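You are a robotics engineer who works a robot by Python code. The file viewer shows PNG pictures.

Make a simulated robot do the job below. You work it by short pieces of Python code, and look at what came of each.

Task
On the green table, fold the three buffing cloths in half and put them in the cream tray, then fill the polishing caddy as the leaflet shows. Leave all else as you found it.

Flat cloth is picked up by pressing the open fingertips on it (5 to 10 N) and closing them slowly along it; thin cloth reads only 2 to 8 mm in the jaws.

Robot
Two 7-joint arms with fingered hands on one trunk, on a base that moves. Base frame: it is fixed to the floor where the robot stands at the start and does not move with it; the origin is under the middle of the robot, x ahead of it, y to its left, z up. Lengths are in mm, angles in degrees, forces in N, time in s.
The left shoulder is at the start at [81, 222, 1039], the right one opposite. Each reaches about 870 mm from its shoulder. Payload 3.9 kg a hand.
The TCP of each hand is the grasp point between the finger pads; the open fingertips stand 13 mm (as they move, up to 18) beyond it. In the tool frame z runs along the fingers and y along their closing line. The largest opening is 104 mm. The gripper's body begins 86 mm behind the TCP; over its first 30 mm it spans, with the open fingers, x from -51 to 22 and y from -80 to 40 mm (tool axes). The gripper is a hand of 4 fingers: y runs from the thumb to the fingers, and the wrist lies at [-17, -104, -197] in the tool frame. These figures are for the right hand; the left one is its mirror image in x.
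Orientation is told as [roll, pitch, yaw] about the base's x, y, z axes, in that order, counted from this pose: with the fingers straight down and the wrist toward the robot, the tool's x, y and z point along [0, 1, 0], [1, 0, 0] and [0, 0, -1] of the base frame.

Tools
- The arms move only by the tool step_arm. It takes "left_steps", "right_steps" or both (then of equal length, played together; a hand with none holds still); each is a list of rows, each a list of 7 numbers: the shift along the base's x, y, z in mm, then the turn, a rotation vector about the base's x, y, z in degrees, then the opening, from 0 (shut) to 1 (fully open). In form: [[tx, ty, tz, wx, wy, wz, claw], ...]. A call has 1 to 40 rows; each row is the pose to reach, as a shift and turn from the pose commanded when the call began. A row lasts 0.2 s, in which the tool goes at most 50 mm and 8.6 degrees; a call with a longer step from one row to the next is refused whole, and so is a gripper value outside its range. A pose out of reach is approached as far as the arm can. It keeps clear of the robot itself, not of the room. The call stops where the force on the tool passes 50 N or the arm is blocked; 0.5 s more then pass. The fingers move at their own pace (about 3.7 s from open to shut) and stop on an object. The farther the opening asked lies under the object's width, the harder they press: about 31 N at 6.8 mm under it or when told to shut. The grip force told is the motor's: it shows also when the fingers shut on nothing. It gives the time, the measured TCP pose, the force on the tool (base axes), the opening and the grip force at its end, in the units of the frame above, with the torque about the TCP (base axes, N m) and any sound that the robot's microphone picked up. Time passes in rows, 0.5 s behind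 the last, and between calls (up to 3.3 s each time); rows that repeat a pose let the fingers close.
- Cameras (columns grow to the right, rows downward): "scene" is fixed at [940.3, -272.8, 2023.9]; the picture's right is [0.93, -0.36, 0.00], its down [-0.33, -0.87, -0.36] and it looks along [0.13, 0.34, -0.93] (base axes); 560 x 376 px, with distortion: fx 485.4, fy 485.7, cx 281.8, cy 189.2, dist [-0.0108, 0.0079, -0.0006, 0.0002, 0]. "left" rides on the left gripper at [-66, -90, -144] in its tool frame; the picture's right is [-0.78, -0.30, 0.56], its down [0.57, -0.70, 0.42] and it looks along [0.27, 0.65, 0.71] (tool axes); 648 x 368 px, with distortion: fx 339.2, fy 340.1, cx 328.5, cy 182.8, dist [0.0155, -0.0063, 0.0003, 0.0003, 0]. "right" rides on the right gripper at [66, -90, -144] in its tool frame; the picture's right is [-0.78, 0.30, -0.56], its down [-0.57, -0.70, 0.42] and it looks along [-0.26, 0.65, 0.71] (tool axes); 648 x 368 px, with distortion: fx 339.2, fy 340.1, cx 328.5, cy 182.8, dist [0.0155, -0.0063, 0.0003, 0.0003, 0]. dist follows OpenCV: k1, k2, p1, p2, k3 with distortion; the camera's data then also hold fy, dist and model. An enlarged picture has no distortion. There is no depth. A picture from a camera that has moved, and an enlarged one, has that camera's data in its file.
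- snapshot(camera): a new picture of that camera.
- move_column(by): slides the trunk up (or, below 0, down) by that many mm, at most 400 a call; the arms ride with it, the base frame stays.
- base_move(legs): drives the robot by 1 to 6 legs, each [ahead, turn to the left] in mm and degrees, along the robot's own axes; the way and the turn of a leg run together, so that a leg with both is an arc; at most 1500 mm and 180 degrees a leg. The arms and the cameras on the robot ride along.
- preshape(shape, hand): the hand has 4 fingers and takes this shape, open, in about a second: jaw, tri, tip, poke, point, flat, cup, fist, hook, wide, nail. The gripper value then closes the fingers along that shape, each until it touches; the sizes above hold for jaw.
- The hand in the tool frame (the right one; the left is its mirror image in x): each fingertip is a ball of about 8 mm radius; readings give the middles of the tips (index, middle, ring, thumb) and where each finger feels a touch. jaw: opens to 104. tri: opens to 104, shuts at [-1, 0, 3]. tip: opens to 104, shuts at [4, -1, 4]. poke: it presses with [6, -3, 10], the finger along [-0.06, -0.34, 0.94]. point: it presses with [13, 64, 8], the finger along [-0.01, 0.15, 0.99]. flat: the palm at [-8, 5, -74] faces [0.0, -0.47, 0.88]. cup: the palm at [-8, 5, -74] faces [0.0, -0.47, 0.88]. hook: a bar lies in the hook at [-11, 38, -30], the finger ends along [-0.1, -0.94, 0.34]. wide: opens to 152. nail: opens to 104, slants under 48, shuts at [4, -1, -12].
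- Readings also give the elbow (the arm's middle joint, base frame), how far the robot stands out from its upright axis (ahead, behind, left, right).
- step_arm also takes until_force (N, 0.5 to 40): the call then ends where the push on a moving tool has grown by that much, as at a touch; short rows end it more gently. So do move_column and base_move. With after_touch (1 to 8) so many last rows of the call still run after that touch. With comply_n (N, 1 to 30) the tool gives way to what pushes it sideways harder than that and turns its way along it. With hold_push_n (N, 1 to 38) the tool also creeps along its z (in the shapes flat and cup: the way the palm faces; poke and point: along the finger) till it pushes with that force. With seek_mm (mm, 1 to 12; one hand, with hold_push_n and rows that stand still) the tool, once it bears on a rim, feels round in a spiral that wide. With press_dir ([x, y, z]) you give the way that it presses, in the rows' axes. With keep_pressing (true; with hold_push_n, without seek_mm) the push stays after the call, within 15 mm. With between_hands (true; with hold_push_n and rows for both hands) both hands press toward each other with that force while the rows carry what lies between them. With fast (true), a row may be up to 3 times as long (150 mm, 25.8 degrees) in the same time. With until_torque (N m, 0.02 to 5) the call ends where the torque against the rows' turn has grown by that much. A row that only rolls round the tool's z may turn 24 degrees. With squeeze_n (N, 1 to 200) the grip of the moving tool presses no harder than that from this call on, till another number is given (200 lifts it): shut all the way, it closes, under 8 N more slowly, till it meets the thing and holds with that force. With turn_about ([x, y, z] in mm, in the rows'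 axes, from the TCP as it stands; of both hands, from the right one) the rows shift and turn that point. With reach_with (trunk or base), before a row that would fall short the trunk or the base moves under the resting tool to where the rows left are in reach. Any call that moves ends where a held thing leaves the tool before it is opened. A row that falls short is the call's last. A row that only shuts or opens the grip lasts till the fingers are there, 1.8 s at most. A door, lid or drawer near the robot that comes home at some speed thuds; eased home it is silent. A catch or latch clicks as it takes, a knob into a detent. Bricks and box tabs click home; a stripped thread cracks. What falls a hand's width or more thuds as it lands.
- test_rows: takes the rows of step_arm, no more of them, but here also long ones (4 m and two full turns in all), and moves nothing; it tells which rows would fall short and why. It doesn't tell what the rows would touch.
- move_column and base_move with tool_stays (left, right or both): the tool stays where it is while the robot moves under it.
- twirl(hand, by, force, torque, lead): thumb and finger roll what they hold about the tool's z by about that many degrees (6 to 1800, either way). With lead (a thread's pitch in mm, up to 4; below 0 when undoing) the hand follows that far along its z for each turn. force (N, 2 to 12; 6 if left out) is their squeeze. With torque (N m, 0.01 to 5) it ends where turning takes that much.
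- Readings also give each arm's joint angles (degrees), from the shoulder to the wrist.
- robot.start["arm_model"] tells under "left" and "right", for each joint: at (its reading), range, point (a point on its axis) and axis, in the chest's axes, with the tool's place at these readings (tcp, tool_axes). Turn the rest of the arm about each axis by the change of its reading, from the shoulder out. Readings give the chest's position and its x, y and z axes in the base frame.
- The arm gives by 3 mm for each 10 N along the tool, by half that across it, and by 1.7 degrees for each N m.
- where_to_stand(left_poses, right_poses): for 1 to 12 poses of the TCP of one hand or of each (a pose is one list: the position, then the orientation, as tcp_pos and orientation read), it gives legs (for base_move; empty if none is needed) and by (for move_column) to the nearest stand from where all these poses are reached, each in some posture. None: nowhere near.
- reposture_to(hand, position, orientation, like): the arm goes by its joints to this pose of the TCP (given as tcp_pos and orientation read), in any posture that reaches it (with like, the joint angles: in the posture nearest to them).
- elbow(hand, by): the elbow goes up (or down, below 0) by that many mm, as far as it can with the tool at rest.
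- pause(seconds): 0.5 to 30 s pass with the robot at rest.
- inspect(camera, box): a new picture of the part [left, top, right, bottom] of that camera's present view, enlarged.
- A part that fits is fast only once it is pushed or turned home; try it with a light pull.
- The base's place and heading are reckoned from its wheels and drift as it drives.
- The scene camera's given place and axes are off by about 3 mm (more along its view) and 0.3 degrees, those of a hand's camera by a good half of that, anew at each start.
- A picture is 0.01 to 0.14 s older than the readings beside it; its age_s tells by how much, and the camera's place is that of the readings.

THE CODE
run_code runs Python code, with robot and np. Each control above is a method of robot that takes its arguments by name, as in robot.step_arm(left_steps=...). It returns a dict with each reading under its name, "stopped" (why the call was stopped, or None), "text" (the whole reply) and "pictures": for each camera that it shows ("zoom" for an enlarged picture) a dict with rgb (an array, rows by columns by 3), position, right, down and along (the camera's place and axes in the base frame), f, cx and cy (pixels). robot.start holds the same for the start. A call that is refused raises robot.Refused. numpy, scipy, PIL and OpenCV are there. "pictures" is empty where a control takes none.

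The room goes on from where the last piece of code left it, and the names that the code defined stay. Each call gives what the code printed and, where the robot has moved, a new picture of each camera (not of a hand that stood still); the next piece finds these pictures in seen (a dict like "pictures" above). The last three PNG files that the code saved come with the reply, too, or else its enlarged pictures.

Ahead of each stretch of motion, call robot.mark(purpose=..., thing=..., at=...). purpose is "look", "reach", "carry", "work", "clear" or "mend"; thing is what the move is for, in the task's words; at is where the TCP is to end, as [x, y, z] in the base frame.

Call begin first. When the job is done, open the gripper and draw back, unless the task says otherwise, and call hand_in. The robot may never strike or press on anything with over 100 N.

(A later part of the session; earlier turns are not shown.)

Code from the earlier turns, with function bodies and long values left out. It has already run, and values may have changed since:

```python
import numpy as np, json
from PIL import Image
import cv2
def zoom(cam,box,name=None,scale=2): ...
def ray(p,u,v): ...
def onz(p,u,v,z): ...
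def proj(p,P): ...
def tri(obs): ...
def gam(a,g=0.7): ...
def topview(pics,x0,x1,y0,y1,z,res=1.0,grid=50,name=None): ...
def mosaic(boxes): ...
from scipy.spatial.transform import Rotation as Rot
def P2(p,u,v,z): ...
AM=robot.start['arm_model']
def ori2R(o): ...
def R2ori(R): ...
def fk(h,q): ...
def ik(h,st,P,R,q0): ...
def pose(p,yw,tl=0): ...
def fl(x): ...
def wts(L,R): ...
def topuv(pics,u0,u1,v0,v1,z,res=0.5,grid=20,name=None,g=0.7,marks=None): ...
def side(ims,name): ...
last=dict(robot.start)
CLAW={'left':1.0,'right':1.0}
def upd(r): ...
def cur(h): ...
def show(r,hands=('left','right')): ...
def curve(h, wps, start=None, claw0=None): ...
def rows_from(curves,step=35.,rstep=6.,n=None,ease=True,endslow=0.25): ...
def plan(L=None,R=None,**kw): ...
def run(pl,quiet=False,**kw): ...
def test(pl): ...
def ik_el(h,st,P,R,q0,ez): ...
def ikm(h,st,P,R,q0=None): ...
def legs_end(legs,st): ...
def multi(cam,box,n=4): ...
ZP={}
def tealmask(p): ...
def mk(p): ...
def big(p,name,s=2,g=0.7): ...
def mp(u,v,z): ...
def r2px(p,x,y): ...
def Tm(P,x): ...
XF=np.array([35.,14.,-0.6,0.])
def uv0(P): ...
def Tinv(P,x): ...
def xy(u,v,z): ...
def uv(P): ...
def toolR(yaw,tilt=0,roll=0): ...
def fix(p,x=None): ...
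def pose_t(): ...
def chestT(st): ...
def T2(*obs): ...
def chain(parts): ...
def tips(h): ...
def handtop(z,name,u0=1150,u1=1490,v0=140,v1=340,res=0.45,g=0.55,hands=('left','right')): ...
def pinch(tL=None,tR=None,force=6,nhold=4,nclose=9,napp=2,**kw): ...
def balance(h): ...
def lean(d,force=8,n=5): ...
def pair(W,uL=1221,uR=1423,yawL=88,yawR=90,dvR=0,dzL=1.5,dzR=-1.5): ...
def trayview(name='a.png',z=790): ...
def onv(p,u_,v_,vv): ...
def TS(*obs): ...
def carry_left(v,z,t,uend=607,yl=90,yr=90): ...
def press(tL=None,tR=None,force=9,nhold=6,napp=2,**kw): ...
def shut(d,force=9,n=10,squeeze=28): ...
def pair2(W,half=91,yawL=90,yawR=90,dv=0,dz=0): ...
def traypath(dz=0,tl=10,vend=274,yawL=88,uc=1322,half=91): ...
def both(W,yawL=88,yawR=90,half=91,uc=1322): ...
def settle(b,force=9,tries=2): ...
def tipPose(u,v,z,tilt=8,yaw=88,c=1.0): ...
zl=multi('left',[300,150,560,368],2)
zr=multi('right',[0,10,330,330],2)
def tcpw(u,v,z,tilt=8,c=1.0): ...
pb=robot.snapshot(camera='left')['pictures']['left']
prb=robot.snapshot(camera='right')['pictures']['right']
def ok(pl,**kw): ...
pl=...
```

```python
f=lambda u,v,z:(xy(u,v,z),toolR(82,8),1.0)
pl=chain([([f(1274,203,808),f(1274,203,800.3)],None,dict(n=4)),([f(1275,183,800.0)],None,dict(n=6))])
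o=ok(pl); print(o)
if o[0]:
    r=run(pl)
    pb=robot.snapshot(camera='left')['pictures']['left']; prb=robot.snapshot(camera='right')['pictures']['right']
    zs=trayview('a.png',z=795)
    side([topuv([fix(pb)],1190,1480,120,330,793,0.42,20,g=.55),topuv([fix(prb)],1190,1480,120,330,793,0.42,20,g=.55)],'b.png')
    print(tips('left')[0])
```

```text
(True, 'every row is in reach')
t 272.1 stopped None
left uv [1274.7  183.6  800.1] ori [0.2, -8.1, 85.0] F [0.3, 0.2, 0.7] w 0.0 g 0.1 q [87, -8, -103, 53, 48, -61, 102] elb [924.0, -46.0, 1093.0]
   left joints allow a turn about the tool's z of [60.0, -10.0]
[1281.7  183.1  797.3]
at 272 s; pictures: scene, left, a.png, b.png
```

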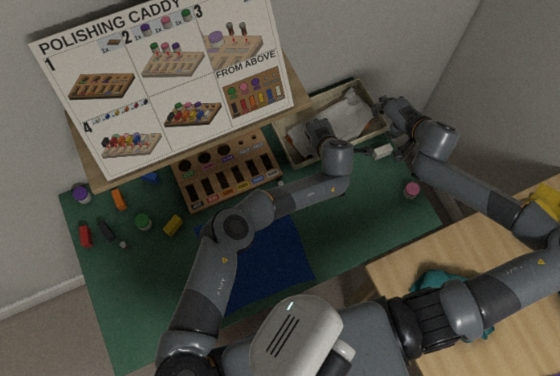

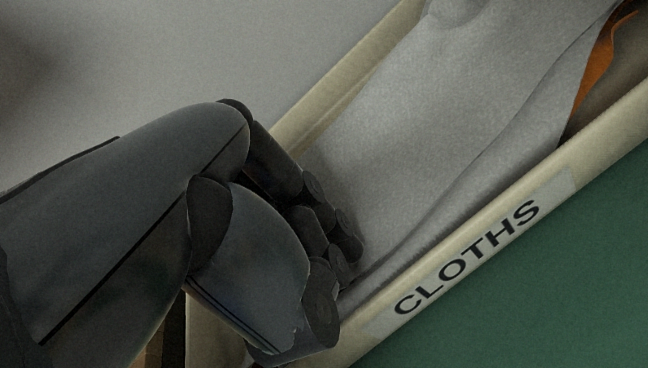

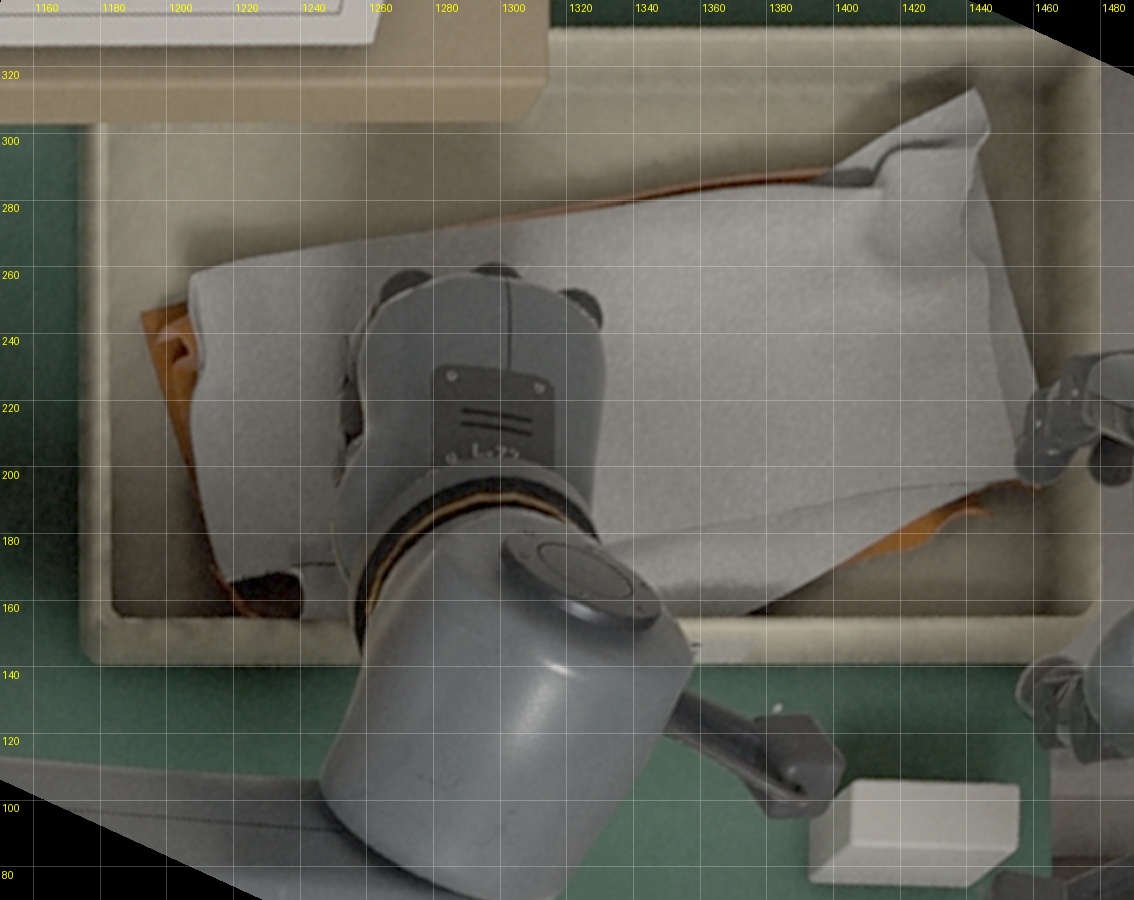

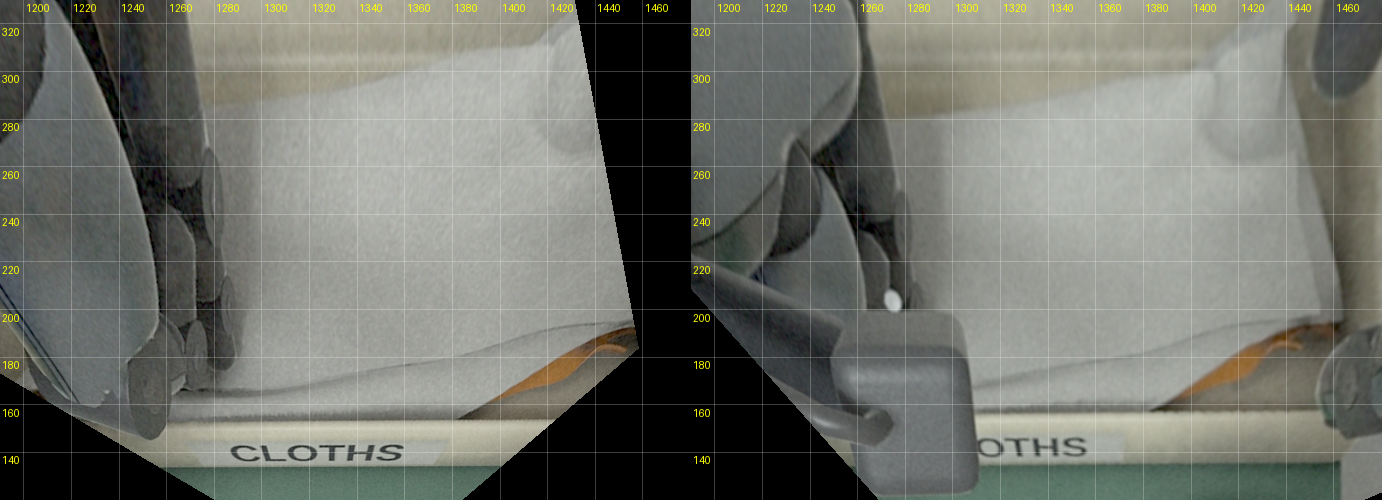

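```python
L=[(xy(1274,186,830),toolR(83,8),1.0),(xy(1255,150,885),toolR(86,10),1.0),(xy(1205,85,915),toolR(90,10),1.0)]
R=[(xy(1418,110,905),toolR(90,14),.44),(xy(1412,85,910),toolR(90,12),.44),(xy(1400,60,915),toolR(90,10),.44)]
pl=plan(L,R,step=28)
o=ok(pl); print(o,len(pl['left_steps']))
if o[0]:
    robot.mark(purpose='clear',thing='white buffing cloth',at=fl(L[-1][0]))
    r=run(pl)
    zs=trayview('a.png',z=795)
    ps=handtop(797,'b.png')
```

```text
(True, 'every row is in reach') 9
t 274.4 stopped None
left uv [1204.9   85.   915.1] ori [-0.5, -9.9, 92.8] F [0.3, -0.1, -0.3] w 0.0 g 0.0 q [96, 14, -93, 100, 48, -90, 120] elb [848.0, 1.0, 1172.0]
right uv [1400.2   59.8  915.1] ori [-0.1, -9.9, 93.2] F [0.1, -0.5, -0.4] w 44.6 g 0.0 q [-41, 98, 20, 128, 51, -28, 48] elb [1469.0, -412.0, 1185.0]
   left joints allow a turn about the tool's z of [90.0, -60.0]
   right joints allow a turn about the tool's z of [60.0, -10.0]
at 274 s; pictures: scene, right, left, a.png, b.png
```

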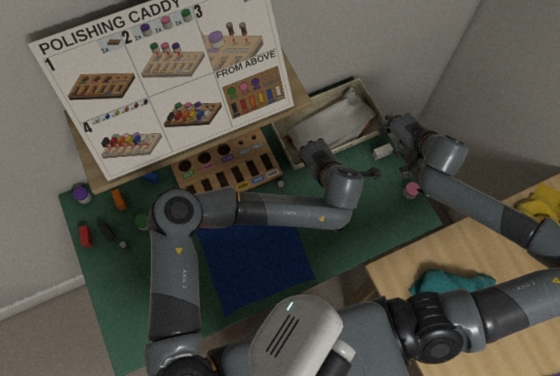

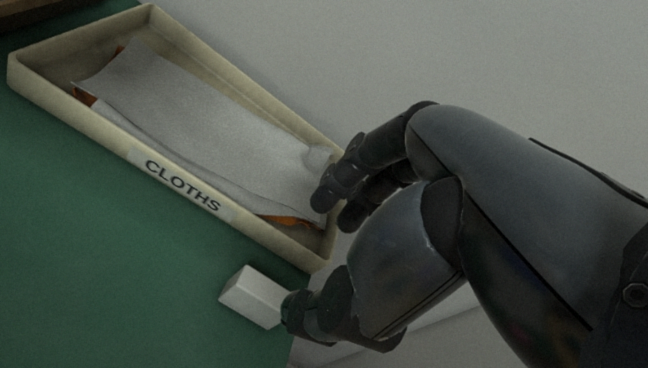

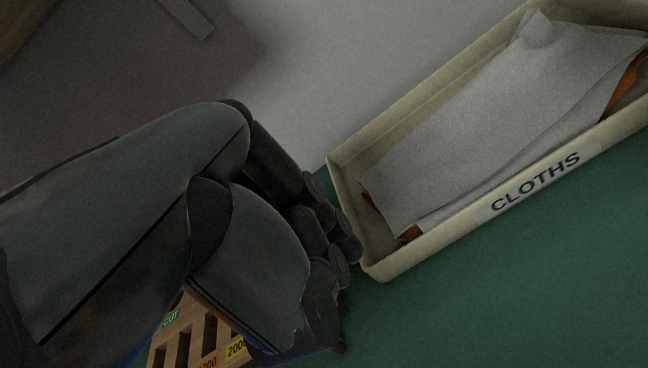

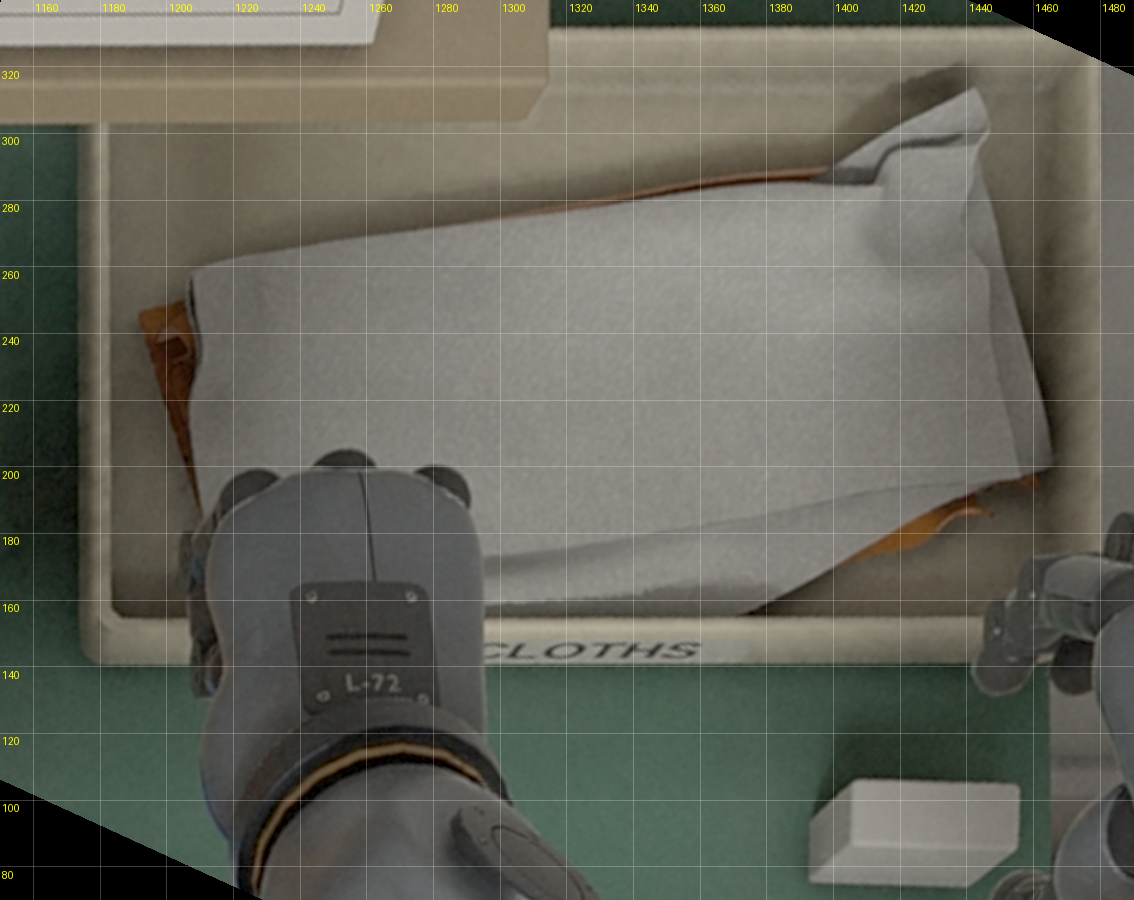

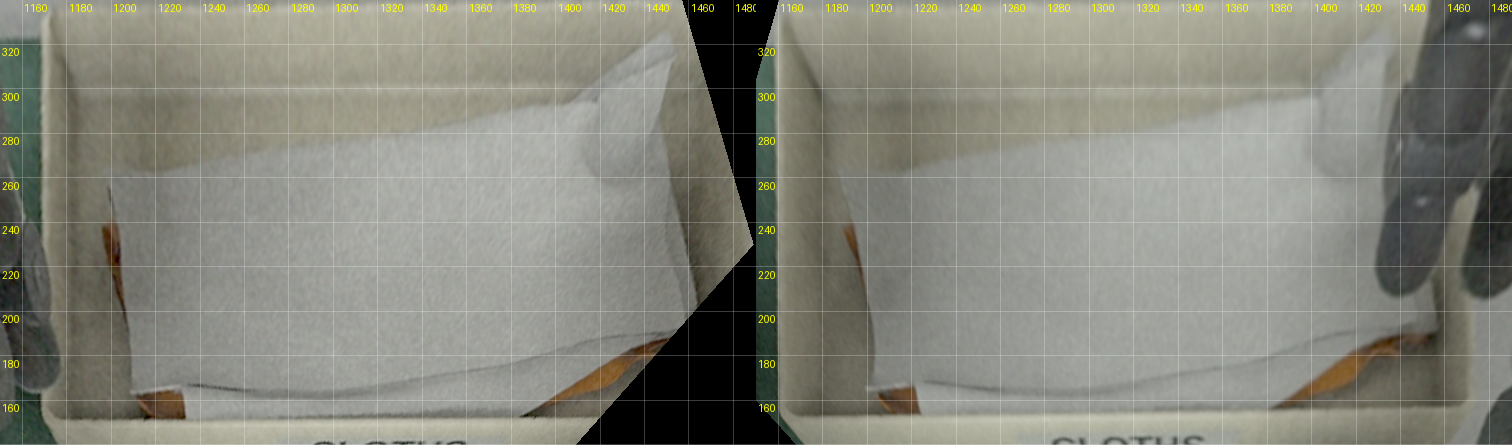

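```python
print(pose_t())
for cz in (1138,1180,1220,1260,1300):
    st=(957,-396,81.85,cz)
    out=[]
    for h,(u,v,z,t) in [('left',(891,-22,793,0)),('right',(1075,-27,793,0)),('left',(891,-10,945,15)),('right',(1075,-10,945,15)),('left',(1205,85,915,10)),('right',(1400,60,915,10)),('left',(1060,50,945,18)),('right',(1244,50,945,18))]:
        Rm=Rot.from_euler('z',0,degrees=True).as_matrix()@toolR(90,t)
        try:
            m,q,e=ikm(h,st,mp(u,v,z),Rm); out.append((round(float(m)),np.round(uv0(e)).astype(int).tolist()))
        except Exception as ex: out.append(str(ex)[:40])
    print(cz,out)
zs=multi('scene',[180,180,330,325],3)
topuv([zs],820,1150,-175,140,783,0.35,20,'a.png',g=0.55)
```

```text
[ 957.2  -396.3    81.85]
1138 [(1, [649, -468, 886]), (7, [1319, -404, 894]), (-42, [845, -503, 924]), (2, [1043, -498, 881]), (12, [808, -49, 1087]), (10, [1326, -463, 900]), (10, [764, -261, 860]), (-5, [1050, -394, 873])]
1180 [(4, [512, -329, 984]), (14, [1304, -434, 926]), (-29, [849, -550, 1009]), (3, [1101, -514, 907]), (18, [812, -47, 1140]), (12, [1324, -487, 945]), (19, [749, -300, 893]), (0, [1122, -460, 894])]
1220 [(10, [510, -319, 1027]), (19, [1315, -429, 972]), (-13, [851, -566, 1070]), (5, [1180, -510, 940]), (15, [803, -92, 1069]), (16, [1385, -521, 1055]), (22, [718, -293, 933]), (2, [1395, -493, 1056])]
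1260 [(18, [517, -321, 1060]), (26, [1306, -439, 1007]), (0, [621, -492, 1031]), (9, [1237, -500, 987]), (19, [801, -129, 1065]), (21, [1430, -508, 1174]), (26, [696, -289, 976]), (7, [1431, -465, 1152])]
1300 [(25, [522, -306, 1096]), (34, [1299, -442, 1043]), (4, [498, -327, 1120]), (14, [1275, -488, 1038]), (23, [800, -130, 1104]), (27, [1430, -497, 1206]), (26, [670, -255, 1027]), (14, [1423, -466, 1174])]
at 274 s; pictures: a.png
```

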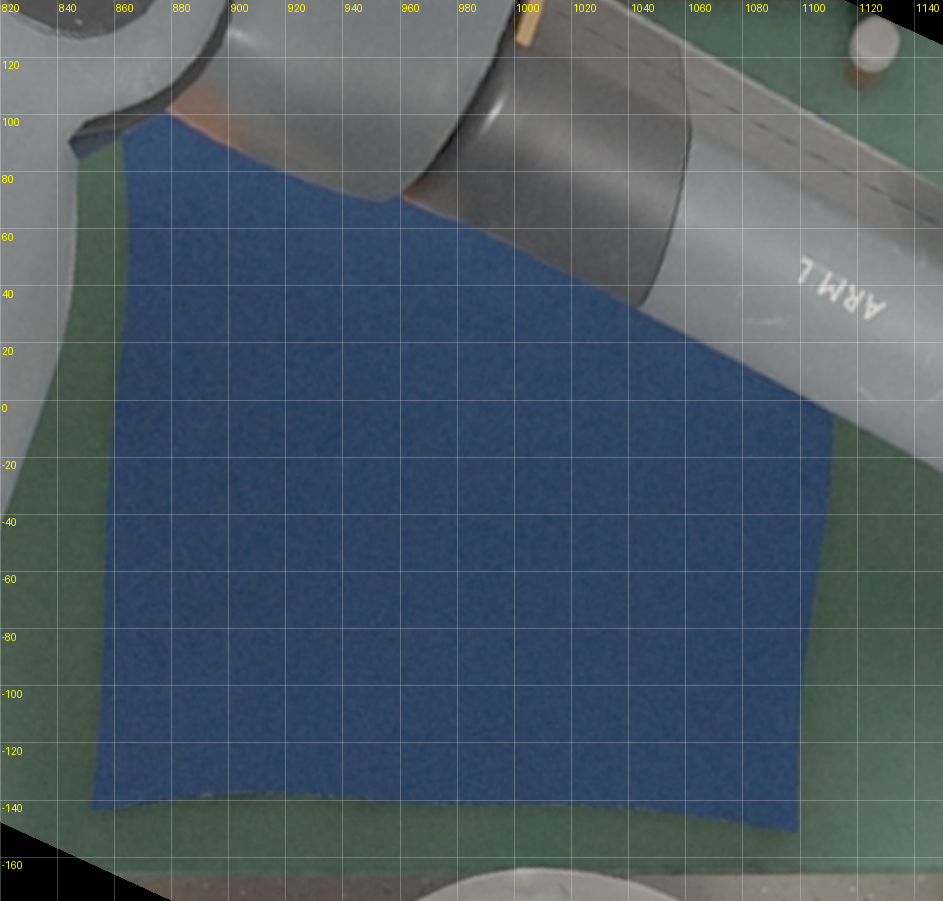

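```python
robot.mark(purpose='reach',thing='blue buffing cloth',at=fl(xy(893,-22,793)))
r=upd(robot.preshape(shape='jaw',hand='left')); CLAW['left']=1.0
L=[(xy(1075,45,890),toolR(90,0),.62)]
R=[(xy(1285,25,890),toolR(90,0),.44)]
pl=plan(L,R,step=24); print(len(pl['left_steps']),ok(pl))
```

```text
8 (True, 'every row is in reach')
at 275 s; pictures: scene, left
```

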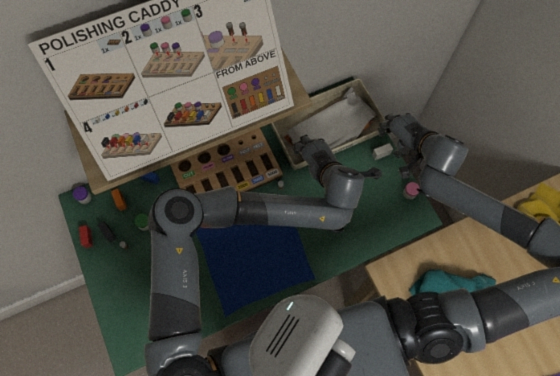

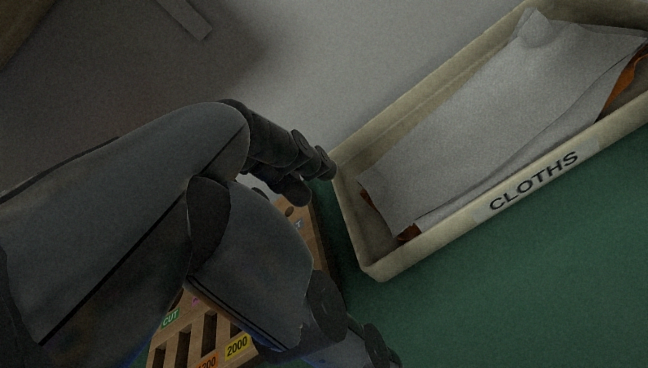

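```python
r=run(pl)
r=upd(robot.move_column(by=160,tool_stays='both')); show(r); print(r['chest position'])
```

```text
t 277.5 stopped None
left uv [1074.6   44.8  890. ] ori [0.3, -0.1, 92.8] F [0.3, -0.2, -0.1] w 69.6 g 1.5 q [89, 37, -94, 127, 49, -90, 122] elb [726.0, 14.0, 1172.0]
right uv [1284.7   23.7  889.2] ori [0.0, 0.1, 92.8] F [0.1, -0.1, -0.1] w 44.9 g 0.0 q [-37, 117, 13, 140, 41, -35, 78] elb [1454.0, -351.0, 1250.0]
   left joints allow a turn about the tool's z of [80.0, -60.0]
   right joints allow a turn about the tool's z of [70.0, -20.0]
t 279.8 stopped None
left uv [1074.7   44.4  889.8] ori [0.3, -0.1, 92.9] F [-0.1, -0.2, 0.1] w 64.6 g 0.0 q [81, 30, -106, 117, 35, -83, 128] elb [746.0, 13.0, 1227.0]
right uv [1285.    24.9  889.3] ori [0.0, -0.1, 92.8] F [0.0, -0.1, -0.1] w 44.9 g 0.0 q [-67, 141, 18, 120, -13, -24, 139] elb [1415.0, -238.0, 1372.0]
   right hand out of reach, approached as far as the arm can row 1
[1008.2, -318.1, 1252.6]
at 280 s; pictures: scene, right, left
```

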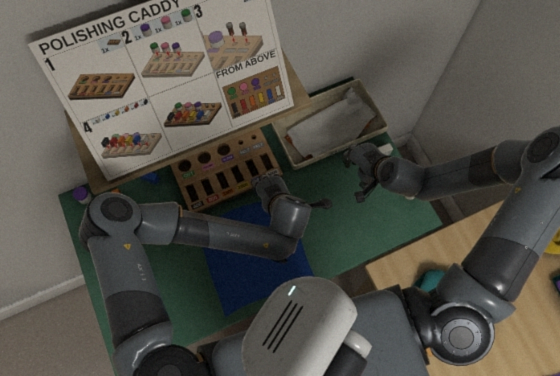

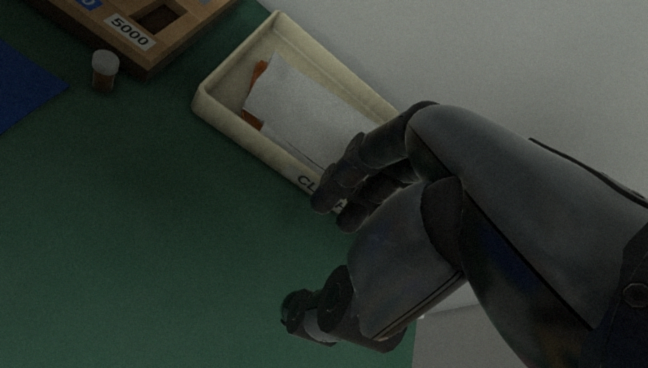

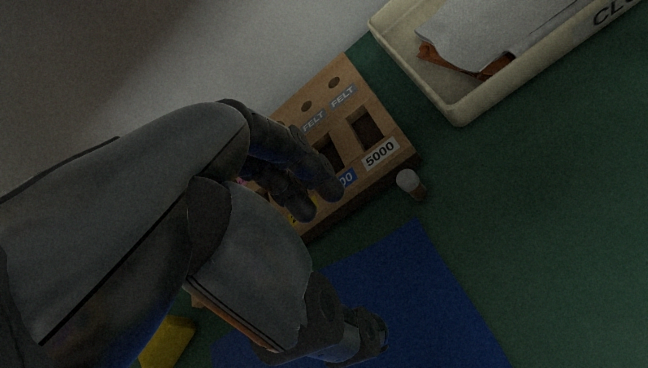

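```python
r=upd(robot.elbow(hand='right',by=-290)); show(r)
L=[(xy(960,5,860),toolR(90,0),.5),(xy(897,-21,825),toolR(89,0),.44),(xy(893,-22,812),toolR(88,0),.44)]
R=[(xy(1150,-2,860),toolR(90,0),.44),(xy(1081,-25,825),toolR(89,0),.44),(xy(1076,-27,812),toolR(88,0),.44)]
pl=plan(L,R,step=26); print(len(pl['left_steps']),ok(pl))
```

```text
t 280.2 stopped None
left uv [1074.8   44.6  890.3] ori [0.3, -0.1, 92.9] F [0.0, -0.2, 0.0] w 64.6 g 0.0 q [81, 30, -106, 117, 35, -83, 128] elb [746.0, 13.0, 1228.0]
right uv [1284.9   24.8  889.6] ori [0.0, -0.1, 92.9] F [0.0, 0.0, -0.2] w 44.9 g 0.0 q [-67, 141, 18, 120, -13, -24, 138] elb [1414.0, -240.0, 1372.0]
   right hand out of reach, approached as far as the arm can row 1
11 (False, 'right hand would fall short: row 3, 4, 5, 6, 7, 8, 9, 10, 11 (row 3: joint 1, 2 at its end (1 is at the shoulder); short by 25.0 mm and 0.0 degrees; another posture of the arm reaches the last pose; with reach_with the robot looks for a place from which the rows are in reach)')
at 280 s; pictures: scene
```

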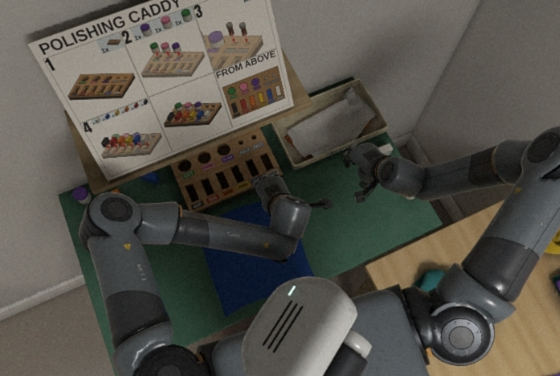

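```python
print(AM['right']['range'])
st=(957,-396,81.85,1252.6)
c,Rc=chestT(st)
q0=np.array(last['right_joint angles'])
for tgt in [(1200,0,890),(1150,-5,880),(1100,-15,860)]:
    Pm=mp(*tgt); Rm=Rot.from_euler('z',-XF[2],degrees=True).as_matrix()@toolR(90,0)
    m,q,e=ikm('right',st,xy(*tgt),toolR(90,0))
    print(tgt,m,q.round(),e)
    for s in np.linspace(0,1,9):
        p,Rr,pts=fk('right',q0+(q-q0)*s)
        print('   ',round(s,2),uv(c+Rc@p).round(),'zaxis',(Rc@Rr[:,2]).round(2),'elb',uv(c+Rc@pts[3]).round(),'wr',uv(c+Rc@pts[5]).round())
```

```text
[[-66.0, 170.0], [-23.0, 147.0], [-147.0, 147.0], [2.0, 144.0], [-164.0, 164.0], [-115.0, 115.0], [-172.0, 172.0]]
(1200, 0, 890) 7.691202044066756 [ -8.  51. -34. 136.   8. -68.  48.] [1398.9 -399.9 1057.4]
    0.0 [1285.   23.  890.] zaxis [-0.  0. -1.] elb [1415. -241. 1372.] wr [1301.  -82. 1086.]
    0.12 [1359.   30.  923.] zaxis [ 0.11  0.11 -0.99] elb [1438. -295. 1373.] wr [1342.  -96. 1106.]
    0.25 [1414.   20.  942.] zaxis [ 0.21  0.16 -0.96] elb [1456. -347. 1357.] wr [1368. -115. 1114.]
    0.38 [1444.    1.  944.] zaxis [ 0.26  0.16 -0.95] elb [1466. -391. 1324.] wr [1380. -132. 1111.]
    0.5 [1447.  -16.  930.] zaxis [ 0.27  0.13 -0.95] elb [1470. -424. 1278.] wr [1375. -142. 1100.]
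    0.62 [1421.  -24.  908.] zaxis [ 0.23  0.09 -0.97] elb [1465. -442. 1223.] wr [1354. -142. 1086.]
    0.75 [1368.  -22.  888.] zaxis [ 0.16  0.05 -0.99] elb [1452. -443. 1165.] wr [1320. -134. 1075.]
    0.88 [1292.  -12.  880.] zaxis [ 0.08  0.02 -1.  ] elb [1430. -428. 1108.] wr [1273. -120. 1074.]
    1.0 [1200.    0.  890.] zaxis [ 0. -0. -1.] elb [1399. -400. 1057.] wr [1217. -104. 1087.]
(1150, -5, 880) 9.849794533250645 [ -8.  38. -40. 134.  -2. -74.  44.] [1346.  -400.  1012.4]
    0.0 [1285.   23.  890.] zaxis [-0.  0. -1.] elb [1415. -241. 1372.] wr [1301.  -82. 1086.]
    0.12 [1370.   26.  922.] zaxis [ 0.13  0.12 -0.98] elb [1442. -302. 1370.] wr [1349. -101. 1104.]
    0.25 [1431.    9.  937.] zaxis [ 0.24  0.17 -0.96] elb [1460. -361. 1348.] wr [1378. -126. 1106.]
    0.38 [1461.  -16.  931.] zaxis [ 0.3   0.16 -0.94] elb [1468. -410. 1306.] wr [1386. -147. 1096.]
    0.5 [1457.  -36.  909.] zaxis [ 0.3   0.12 -0.95] elb [1466. -445. 1250.] wr [1374. -159. 1076.]
    0.62 [1419.  -44.  880.] zaxis [ 0.26  0.07 -0.96] elb [1452. -460. 1186.] wr [1343. -157. 1057.]
    0.75 [1350.  -38.  858.] zaxis [ 0.18  0.03 -0.98] elb [1428. -457. 1120.] wr [1295. -145. 1046.]
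    0.88 [1257.  -21.  856.] zaxis [ 0.09  0.   -1.  ] elb [1392. -436. 1060.] wr [1234. -126. 1052.]
    1.0 [1150.   -5.  880.] zaxis [ 0. -0. -1.] elb [1346. -400. 1012.] wr [1167. -109. 1077.]
(1100, -15, 860) 13.68481256494752 [ -5.  34. -50. 130. -10. -75.  51.] [1329.9 -387.  1000.8]
    0.0 [1285.   23.  890.] zaxis [-0.  0. -1.] elb [1415. -241. 1372.] wr [1301.  -82. 1086.]
    0.12 [1379.   23.  920.] zaxis [ 0.14  0.12 -0.98] elb [1443. -305. 1370.] wr [1354. -105. 1101.]
    0.25 [1444.    0.  930.] zaxis [ 0.25  0.17 -0.95] elb [1461. -365. 1345.] wr [1386. -134. 1099.]
    0.38 [1472.  -30.  916.] zaxis [ 0.31  0.15 -0.94] elb [1468. -415. 1300.] wr [1393. -158. 1080.]
    0.5 [1461.  -52.  885.] zaxis [ 0.3   0.1  -0.95] elb [1464. -448. 1240.] wr [1374. -171. 1054.]
    0.62 [1411.  -59.  850.] zaxis [ 0.25  0.05 -0.97] elb [1448. -461. 1173.] wr [1333. -168. 1029.]
    0.75 [1327.  -49.  827.] zaxis [ 0.17  0.01 -0.99] elb [1420. -453. 1105.] wr [1272. -153. 1016.]
    0.88 [1219.  -30.  828.] zaxis [ 0.08 -0.01 -1.  ] elb [1380. -427. 1046.] wr [1197. -133. 1024.]
    1.0 [1100.  -15.  860.] zaxis [ 0. -0. -1.] elb [1330. -387. 1001.] wr [1117. -119. 1057.]
at 280 s; pictures: none, as the robot has not moved
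```

```python
for cz in (1252,1200,1140):
    st=(957,-396,81.85,cz)
    for (uc,v,z,t) in [(984,-22,860,0),(995,0,915,0),(1030,30,940,0),(1120,60,945,5),(1200,70,945,10),(1260,80,945,15),(1300,90,945,18)]:
        o=[]
        for h,s in(('left',-91),('right',91)):
            m,q,e=ikm(h,st,xy(uc+s,v,z),toolR(90,t)); o.append((round(float(m)),np.round(e).astype(int).tolist()))
        print(cz,(uc,v,z,t),o)
```

```text
1252 (984, -22, 860, 0) [(9, [565, -274, 1026]), (14, [1340, -363, 1004])]
1252 (995, 0, 915, 0) [(6, [623, -291, 989]), (10, [1303, -358, 985])]
1252 (1030, 30, 940, 0) [(9, [627, -200, 1004]), (10, [1301, -341, 985])]
1252 (1120, 60, 945, 5) [(17, [739, -204, 975]), (9, [1445, -334, 1119])]
1252 (1200, 70, 945, 10) [(17, [781, -154, 997]), (13, [1434, -392, 1102])]
1252 (1260, 80, 945, 15) [(15, [807, -70, 1067]), (18, [1368, -413, 1031])]
1252 (1300, 90, 945, 18) [(18, [846, -39, 1125]), (23, [1356, -408, 1020])]
1200 (984, -22, 860, 0) [(3, [599, -304, 950]), (8, [1296, -376, 931])]
1200 (995, 0, 915, 0) [(3, [697, -315, 914]), (8, [1180, -374, 910])]
1200 (1030, 30, 940, 0) [(10, [749, -270, 910]), (9, [1183, -333, 911])]
1200 (1120, 60, 945, 5) [(10, [771, -199, 926]), (5, [1419, -334, 1025])]
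1200 (1200, 70, 945, 10) [(10, [791, -128, 962]), (9, [1348, -374, 958])]
1200 (1260, 80, 945, 15) [(12, [808, -12, 1105]), (14, [1349, -389, 960])]
1200 (1300, 90, 945, 18) [(17, [851, -10, 1152]), (19, [1348, -386, 959])]
1140 (984, -22, 860, 0) [(2, [807, -414, 880]), (1, [1309, -329, 878])]
1140 (995, 0, 915, 0) [(4, [837, -342, 868]), (7, [1098, -344, 864])]
1140 (1030, 30, 940, 0) [(6, [852, -280, 870]), (2, [1315, -256, 898])]
1140 (1120, 60, 945, 5) [(5, [835, -209, 876]), (3, [1335, -296, 896])]
1140 (1200, 70, 945, 10) [(5, [755, -5, 1049]), (6, [1347, -334, 898])]
1140 (1260, 80, 945, 15) [(9, [810, 2, 1095]), (10, [1364, -360, 909])]
1140 (1300, 90, 945, 18) [(15, [850, -2, 1134]), (15, [1367, -363, 911])]
at 280 s; pictures: none, as the robot has not moved
```

```python
L=[(xy(960,5,860),toolR(90,0),.5),(xy(897,-20,830),toolR(89,0),.44),(xy(892,-22,815),toolR(88,0),.44)]
pl=plan(L,None,step=26); o=ok(pl); print(o)
if o[0]:
    r=run(pl)
    r=upd(robot.reposture_to(hand='right',position=fl(xy(1150,-5,880)),orientation=fl(R2ori(toolR(90,0))),like=[-8,38,-40,134,-2,-74,44])); show(r)
    R=[(xy(1085,-23,832),toolR(89,0),.44),(xy(1076,-27,815),toolR(88,0),.44)]
    pl=plan(None,R,step=26); o=ok(pl); print(o)
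    if o[0]:
        r=run(pl)
        ps=handtop(783,'b.png',830,1140,-170,130,0.45,g=0.45)
```

```text
(True, 'every row is in reach')
t 282.7 stopped None
left uv [891.2 -22.1 814.9] ori [-0.1, 0.2, 91.2] F [0.0, -0.2, 0.1] w 46.1 g 0.0 q [65, 56, -126, 132, -1, -77, 133] elb [593.0, -40.0, 1203.0]
   left joints allow a turn about the tool's z of [360.0, -60.0]
t 286.4 stopped None
left uv [892.  -22.3 815. ] ori [-0.1, 0.2, 91.3] F [0.1, -0.1, 0.2] w 46.1 g 0.1 q [66, 56, -126, 133, -1, -77, 133] elb [594.0, -40.0, 1202.0]
right uv [1149.6   -4.8  880.1] ori [0.0, 0.0, 92.7] F [0.4, -0.3, -0.5] w 44.9 g 0.0 q [-8, 37, -40, 134, -3, -74, 44] elb [1344.0, -400.0, 1011.0]
(True, 'every row is in reach')
t 288.1 stopped None
right uv [1075.7  -27.3  814.8] ori [-0.2, 0.0, 91.2] F [0.1, 0.1, -0.2] w 44.9 g 0.0 q [-10, 28, -53, 123, -20, -70, 53] elb [1297.0, -407.0, 987.0]
   right joints allow a turn about the tool's z of [20.0, -320.0]
at 288 s; pictures: scene, right, left, b.png
```

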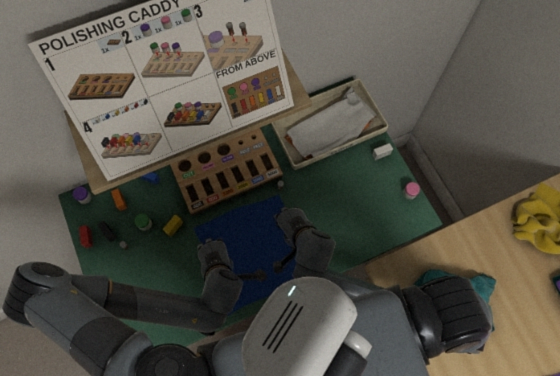

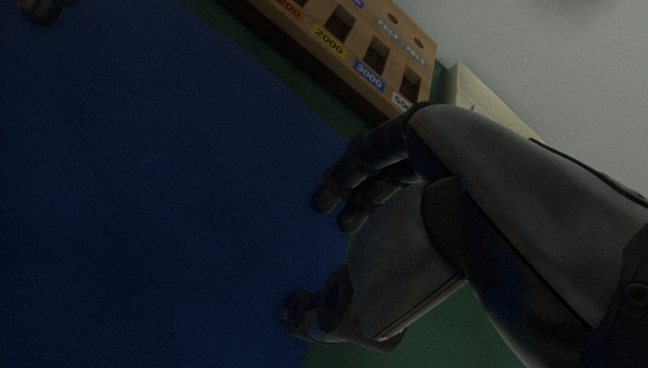

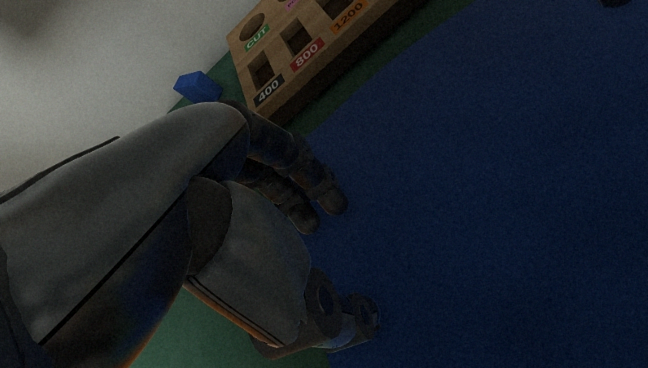

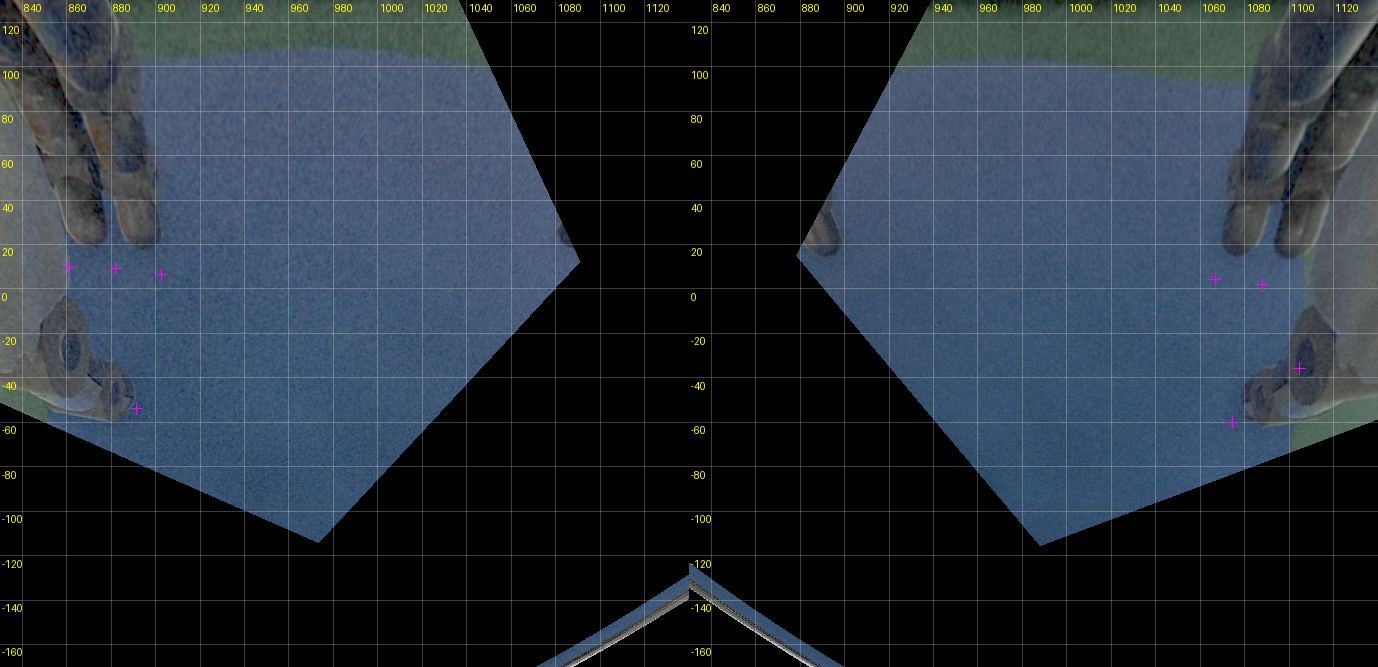

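```python
zs=multi('scene',[180,180,330,325],3)
topuv([zs],820,1150,-175,160,783,0.33,10,'a.png',g=0.5)
topuv([ZP[k] for k in ZP if k[0] in 'c'],820,1150,-175,160,783,0.33,10,'b.png',g=0.5)
```

```text
at 288 s; pictures: a.png, b.png
```

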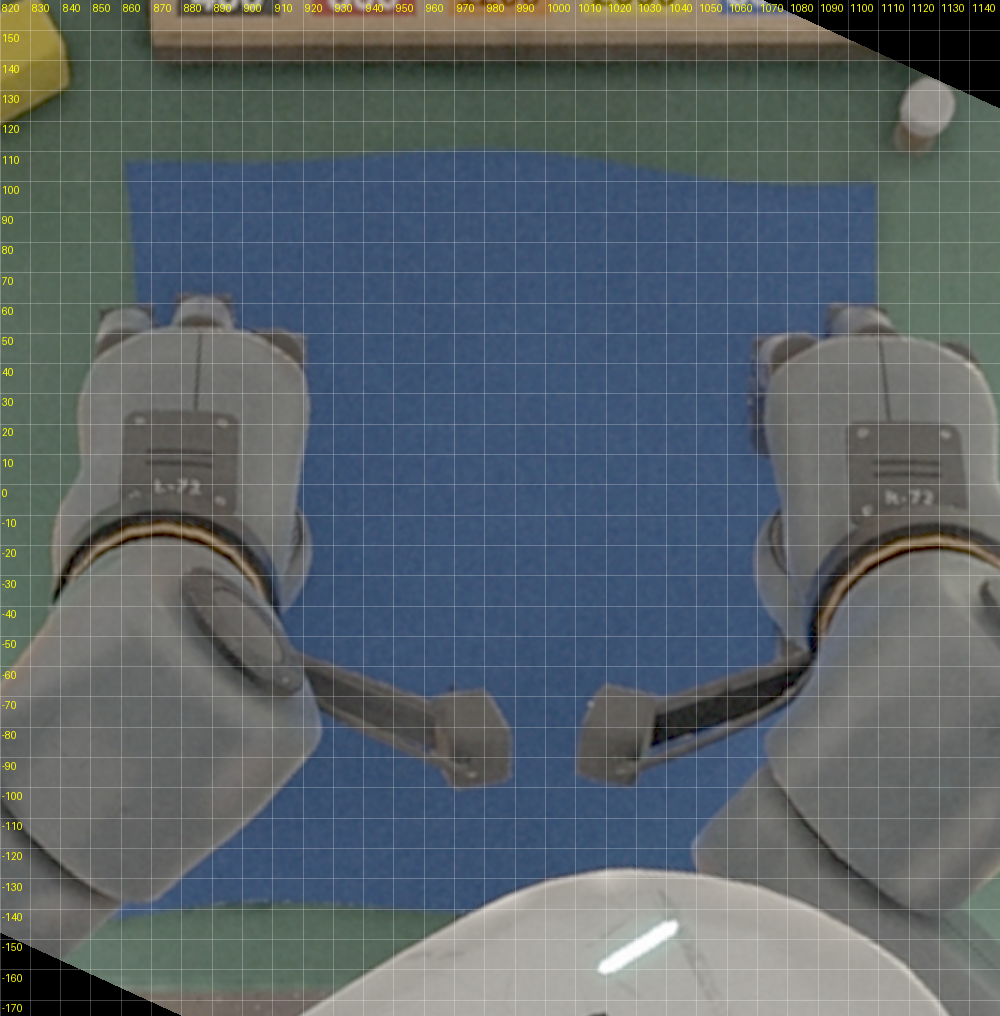

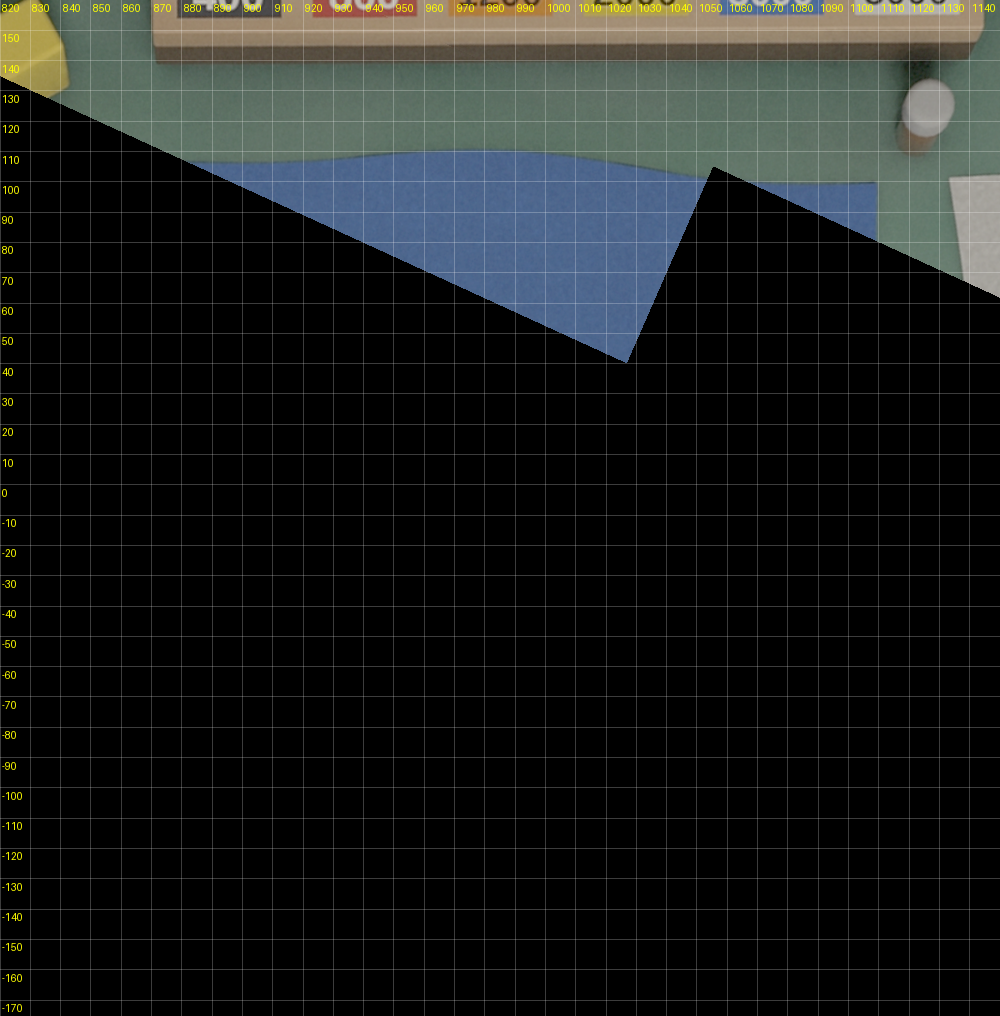

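```python
robot.mark(purpose='reach',thing='blue buffing cloth',at=fl(xy(1075,-29,793)))
L=[(xy(891,-19,800),toolR(88,0),.44)]; R=[(xy(1075,-29,799),toolR(88,0),.44)]
r=run(plan(L,R,n=3))
b=press(tL=xy(891,-19,795),tR=xy(1075,-29,794),force=9)
print(b)
```

```text
t 289.0 stopped None
left uv [891.2 -18.7 799.7] ori [-0.3, -0.2, 90.8] F [0.0, -0.7, 0.3] w 46.1 g 0.1 q [64, 55, -126, 130, -3, -75, 133] elb [596.0, -41.0, 1193.0]
right uv [1075.5  -28.3  799.3] ori [0.2, -0.1, 90.9] F [0.2, 0.1, 0.1] w 44.9 g 0.1 q [-10, 28, -53, 120, -21, -67, 54] elb [1296.0, -411.0, 988.0]
   left joints allow a turn about the tool's z of [360.0, -60.0]
   right joints allow a turn about the tool's z of [30.0, -320.0]
t 291.1 stopped None
left uv [891.6 -18.6 793.8] ori [-0.3, -0.2, 90.8] F [-0.9, 0.7, 9.4] w 46.8 g 0.0 q [63, 55, -125, 128, -3, -75, 133] elb [597.0, -42.0, 1189.0]
right uv [1075.2  -29.2  791.9] ori [0.1, 0.0, 91.0] F [1.7, -1.5, 10.6] w 45.1 g 0.1 q [-10, 28, -53, 119, -21, -66, 54] elb [1295.0, -411.0, 987.0]
   left_mean force [-0.56, 0.57, 9.72]
   left_still pressing with 9
   right_mean force [1.86, -0.79, 10.21]
   right_still pressing with 9
   left joints allow a turn about the tool's z of [360.0, -60.0]
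   right joints allow a turn about the tool's z of [20.0, -320.0]
left tool F [ 0.8  1.4 -9.1] load centre x,y 8.0 -18.6 [[-9.9, 30.9, 3.9], [10.8, 31.1, 4.0], [31.6, 30.9, 0.3], [-0.4, -31.8, 2.9]]
right tool F [ -1.5  -1.6 -10.5] load centre x,y -4.5 -12.5 [[9.6, 31.1, 3.7], [-11.3, 29.6, 4.0], [-29.5, -7.4, -54.0], [-0.1, -32.9, 2.8]]
{'left': (np.float64(7.952779078396093), np.float64(-18.57300930966405)), 'right': (np.float64(-4.5439973055959655), np.float64(-12.454139790665396))}
at 291 s; pictures: scene, right, left
```

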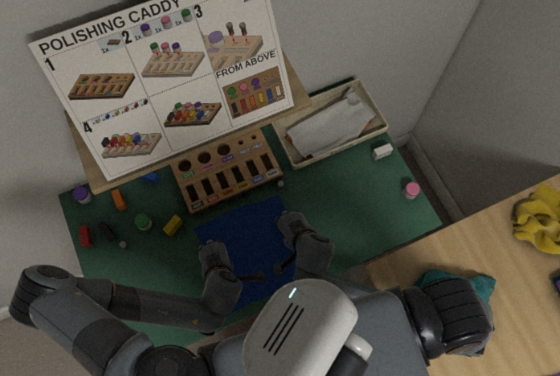

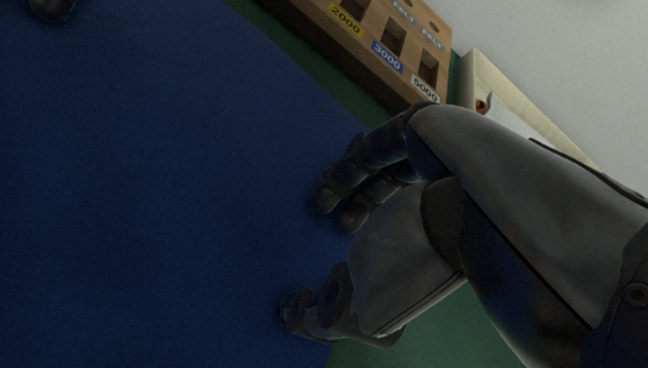

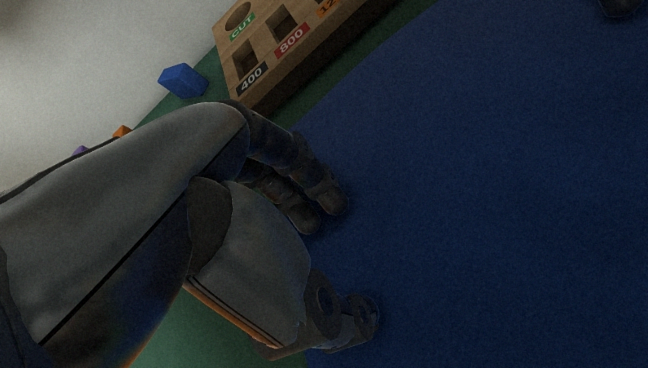

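```python
robot.mark(purpose='work',thing='blue buffing cloth',at=fl(xy(1075,-29,792)))
pl={}
for h,a in(('left',-0.35),('right',-0.25)):
    w=cur(h)[1][:,0]*(-a)
    pl[h+'_steps']=[fl([0,0,0,*w,c]) for c in (.44,.44,.405,.405,.37,.37,.335,.335,.30,.30)]
r=run(pl,hold_push_n=9,keep_pressing=True,squeeze_n=20)
for h in('left','right'): balance(h)
def enh(z,name,w=1100):
    a=z['rgb'].astype(float).sum(2); a=cv2.GaussianBlur(a,(0,0),1.5); lo,hi=np.percentile(a,[2,80]); a=np.clip((a-lo)/(hi-lo),0,1.15)/1.15
    im=Image.fromarray((a*255).astype(np.uint8)).resize((w,w*a.shape[0]//a.shape[1]),Image.LANCZOS).convert('RGB')
    if name: im.save(name)
    return im
zl=zoom('left',[260,0,648,368]); zr=zoom('right',[0,0,388,368])
side([enh(zl,None,750),enh(zr,None,750)],'a.png')
```

```text
t 294.8 stopped stopped in row 9 (right hand): the held thing left the tool; the commanded pose is now the measured one
left uv [892.5 -14.5 793.9] ori [-0.4, -0.6, 90.8] F [0.2, 2.4, 4.4] w 30.5 g 0.1 q [63, 55, -125, 128, -3, -75, 133] elb [596.0, -42.0, 1188.0]
right uv [1074.1  -26.4  791.9] ori [0.6, -0.3, 91.0] F [0.3, 1.2, 2.5] w 31.0 g 0.1 q [-11, 28, -53, 119, -21, -66, 54] elb [1294.0, -412.0, 987.0]
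   left_mean force [0.37, 0.73, 7.97]
   right_mean force [-0.1, 1.65, 8.17]
   left joints allow a turn about the tool's z of [360.0, -60.0]
   right joints allow a turn about the tool's z of [20.0, -320.0]
   stopped in row 9 (right hand) the held thing left the tool; the commanded pose is now the measured one
left tool F [-0.3  3.1 -4.1] load centre x,y -4.8 -9.9 [[-9.7, 23.4, 5.3], [11.0, 22.7, 3.5], [31.2, 22.5, 0.1], [-0.8, -20.5, 2.2]]
right tool F [-0.1  1.1 -2.4] load centre x,y 4.2 -4.1 [[8.8, 25.5, 4.0], [-11.0, 22.4, 3.7], [-29.5, -7.4, -54.0], [0.0, -22.5, 3.4]]
at 295 s; pictures: scene, right, left, a.png
```

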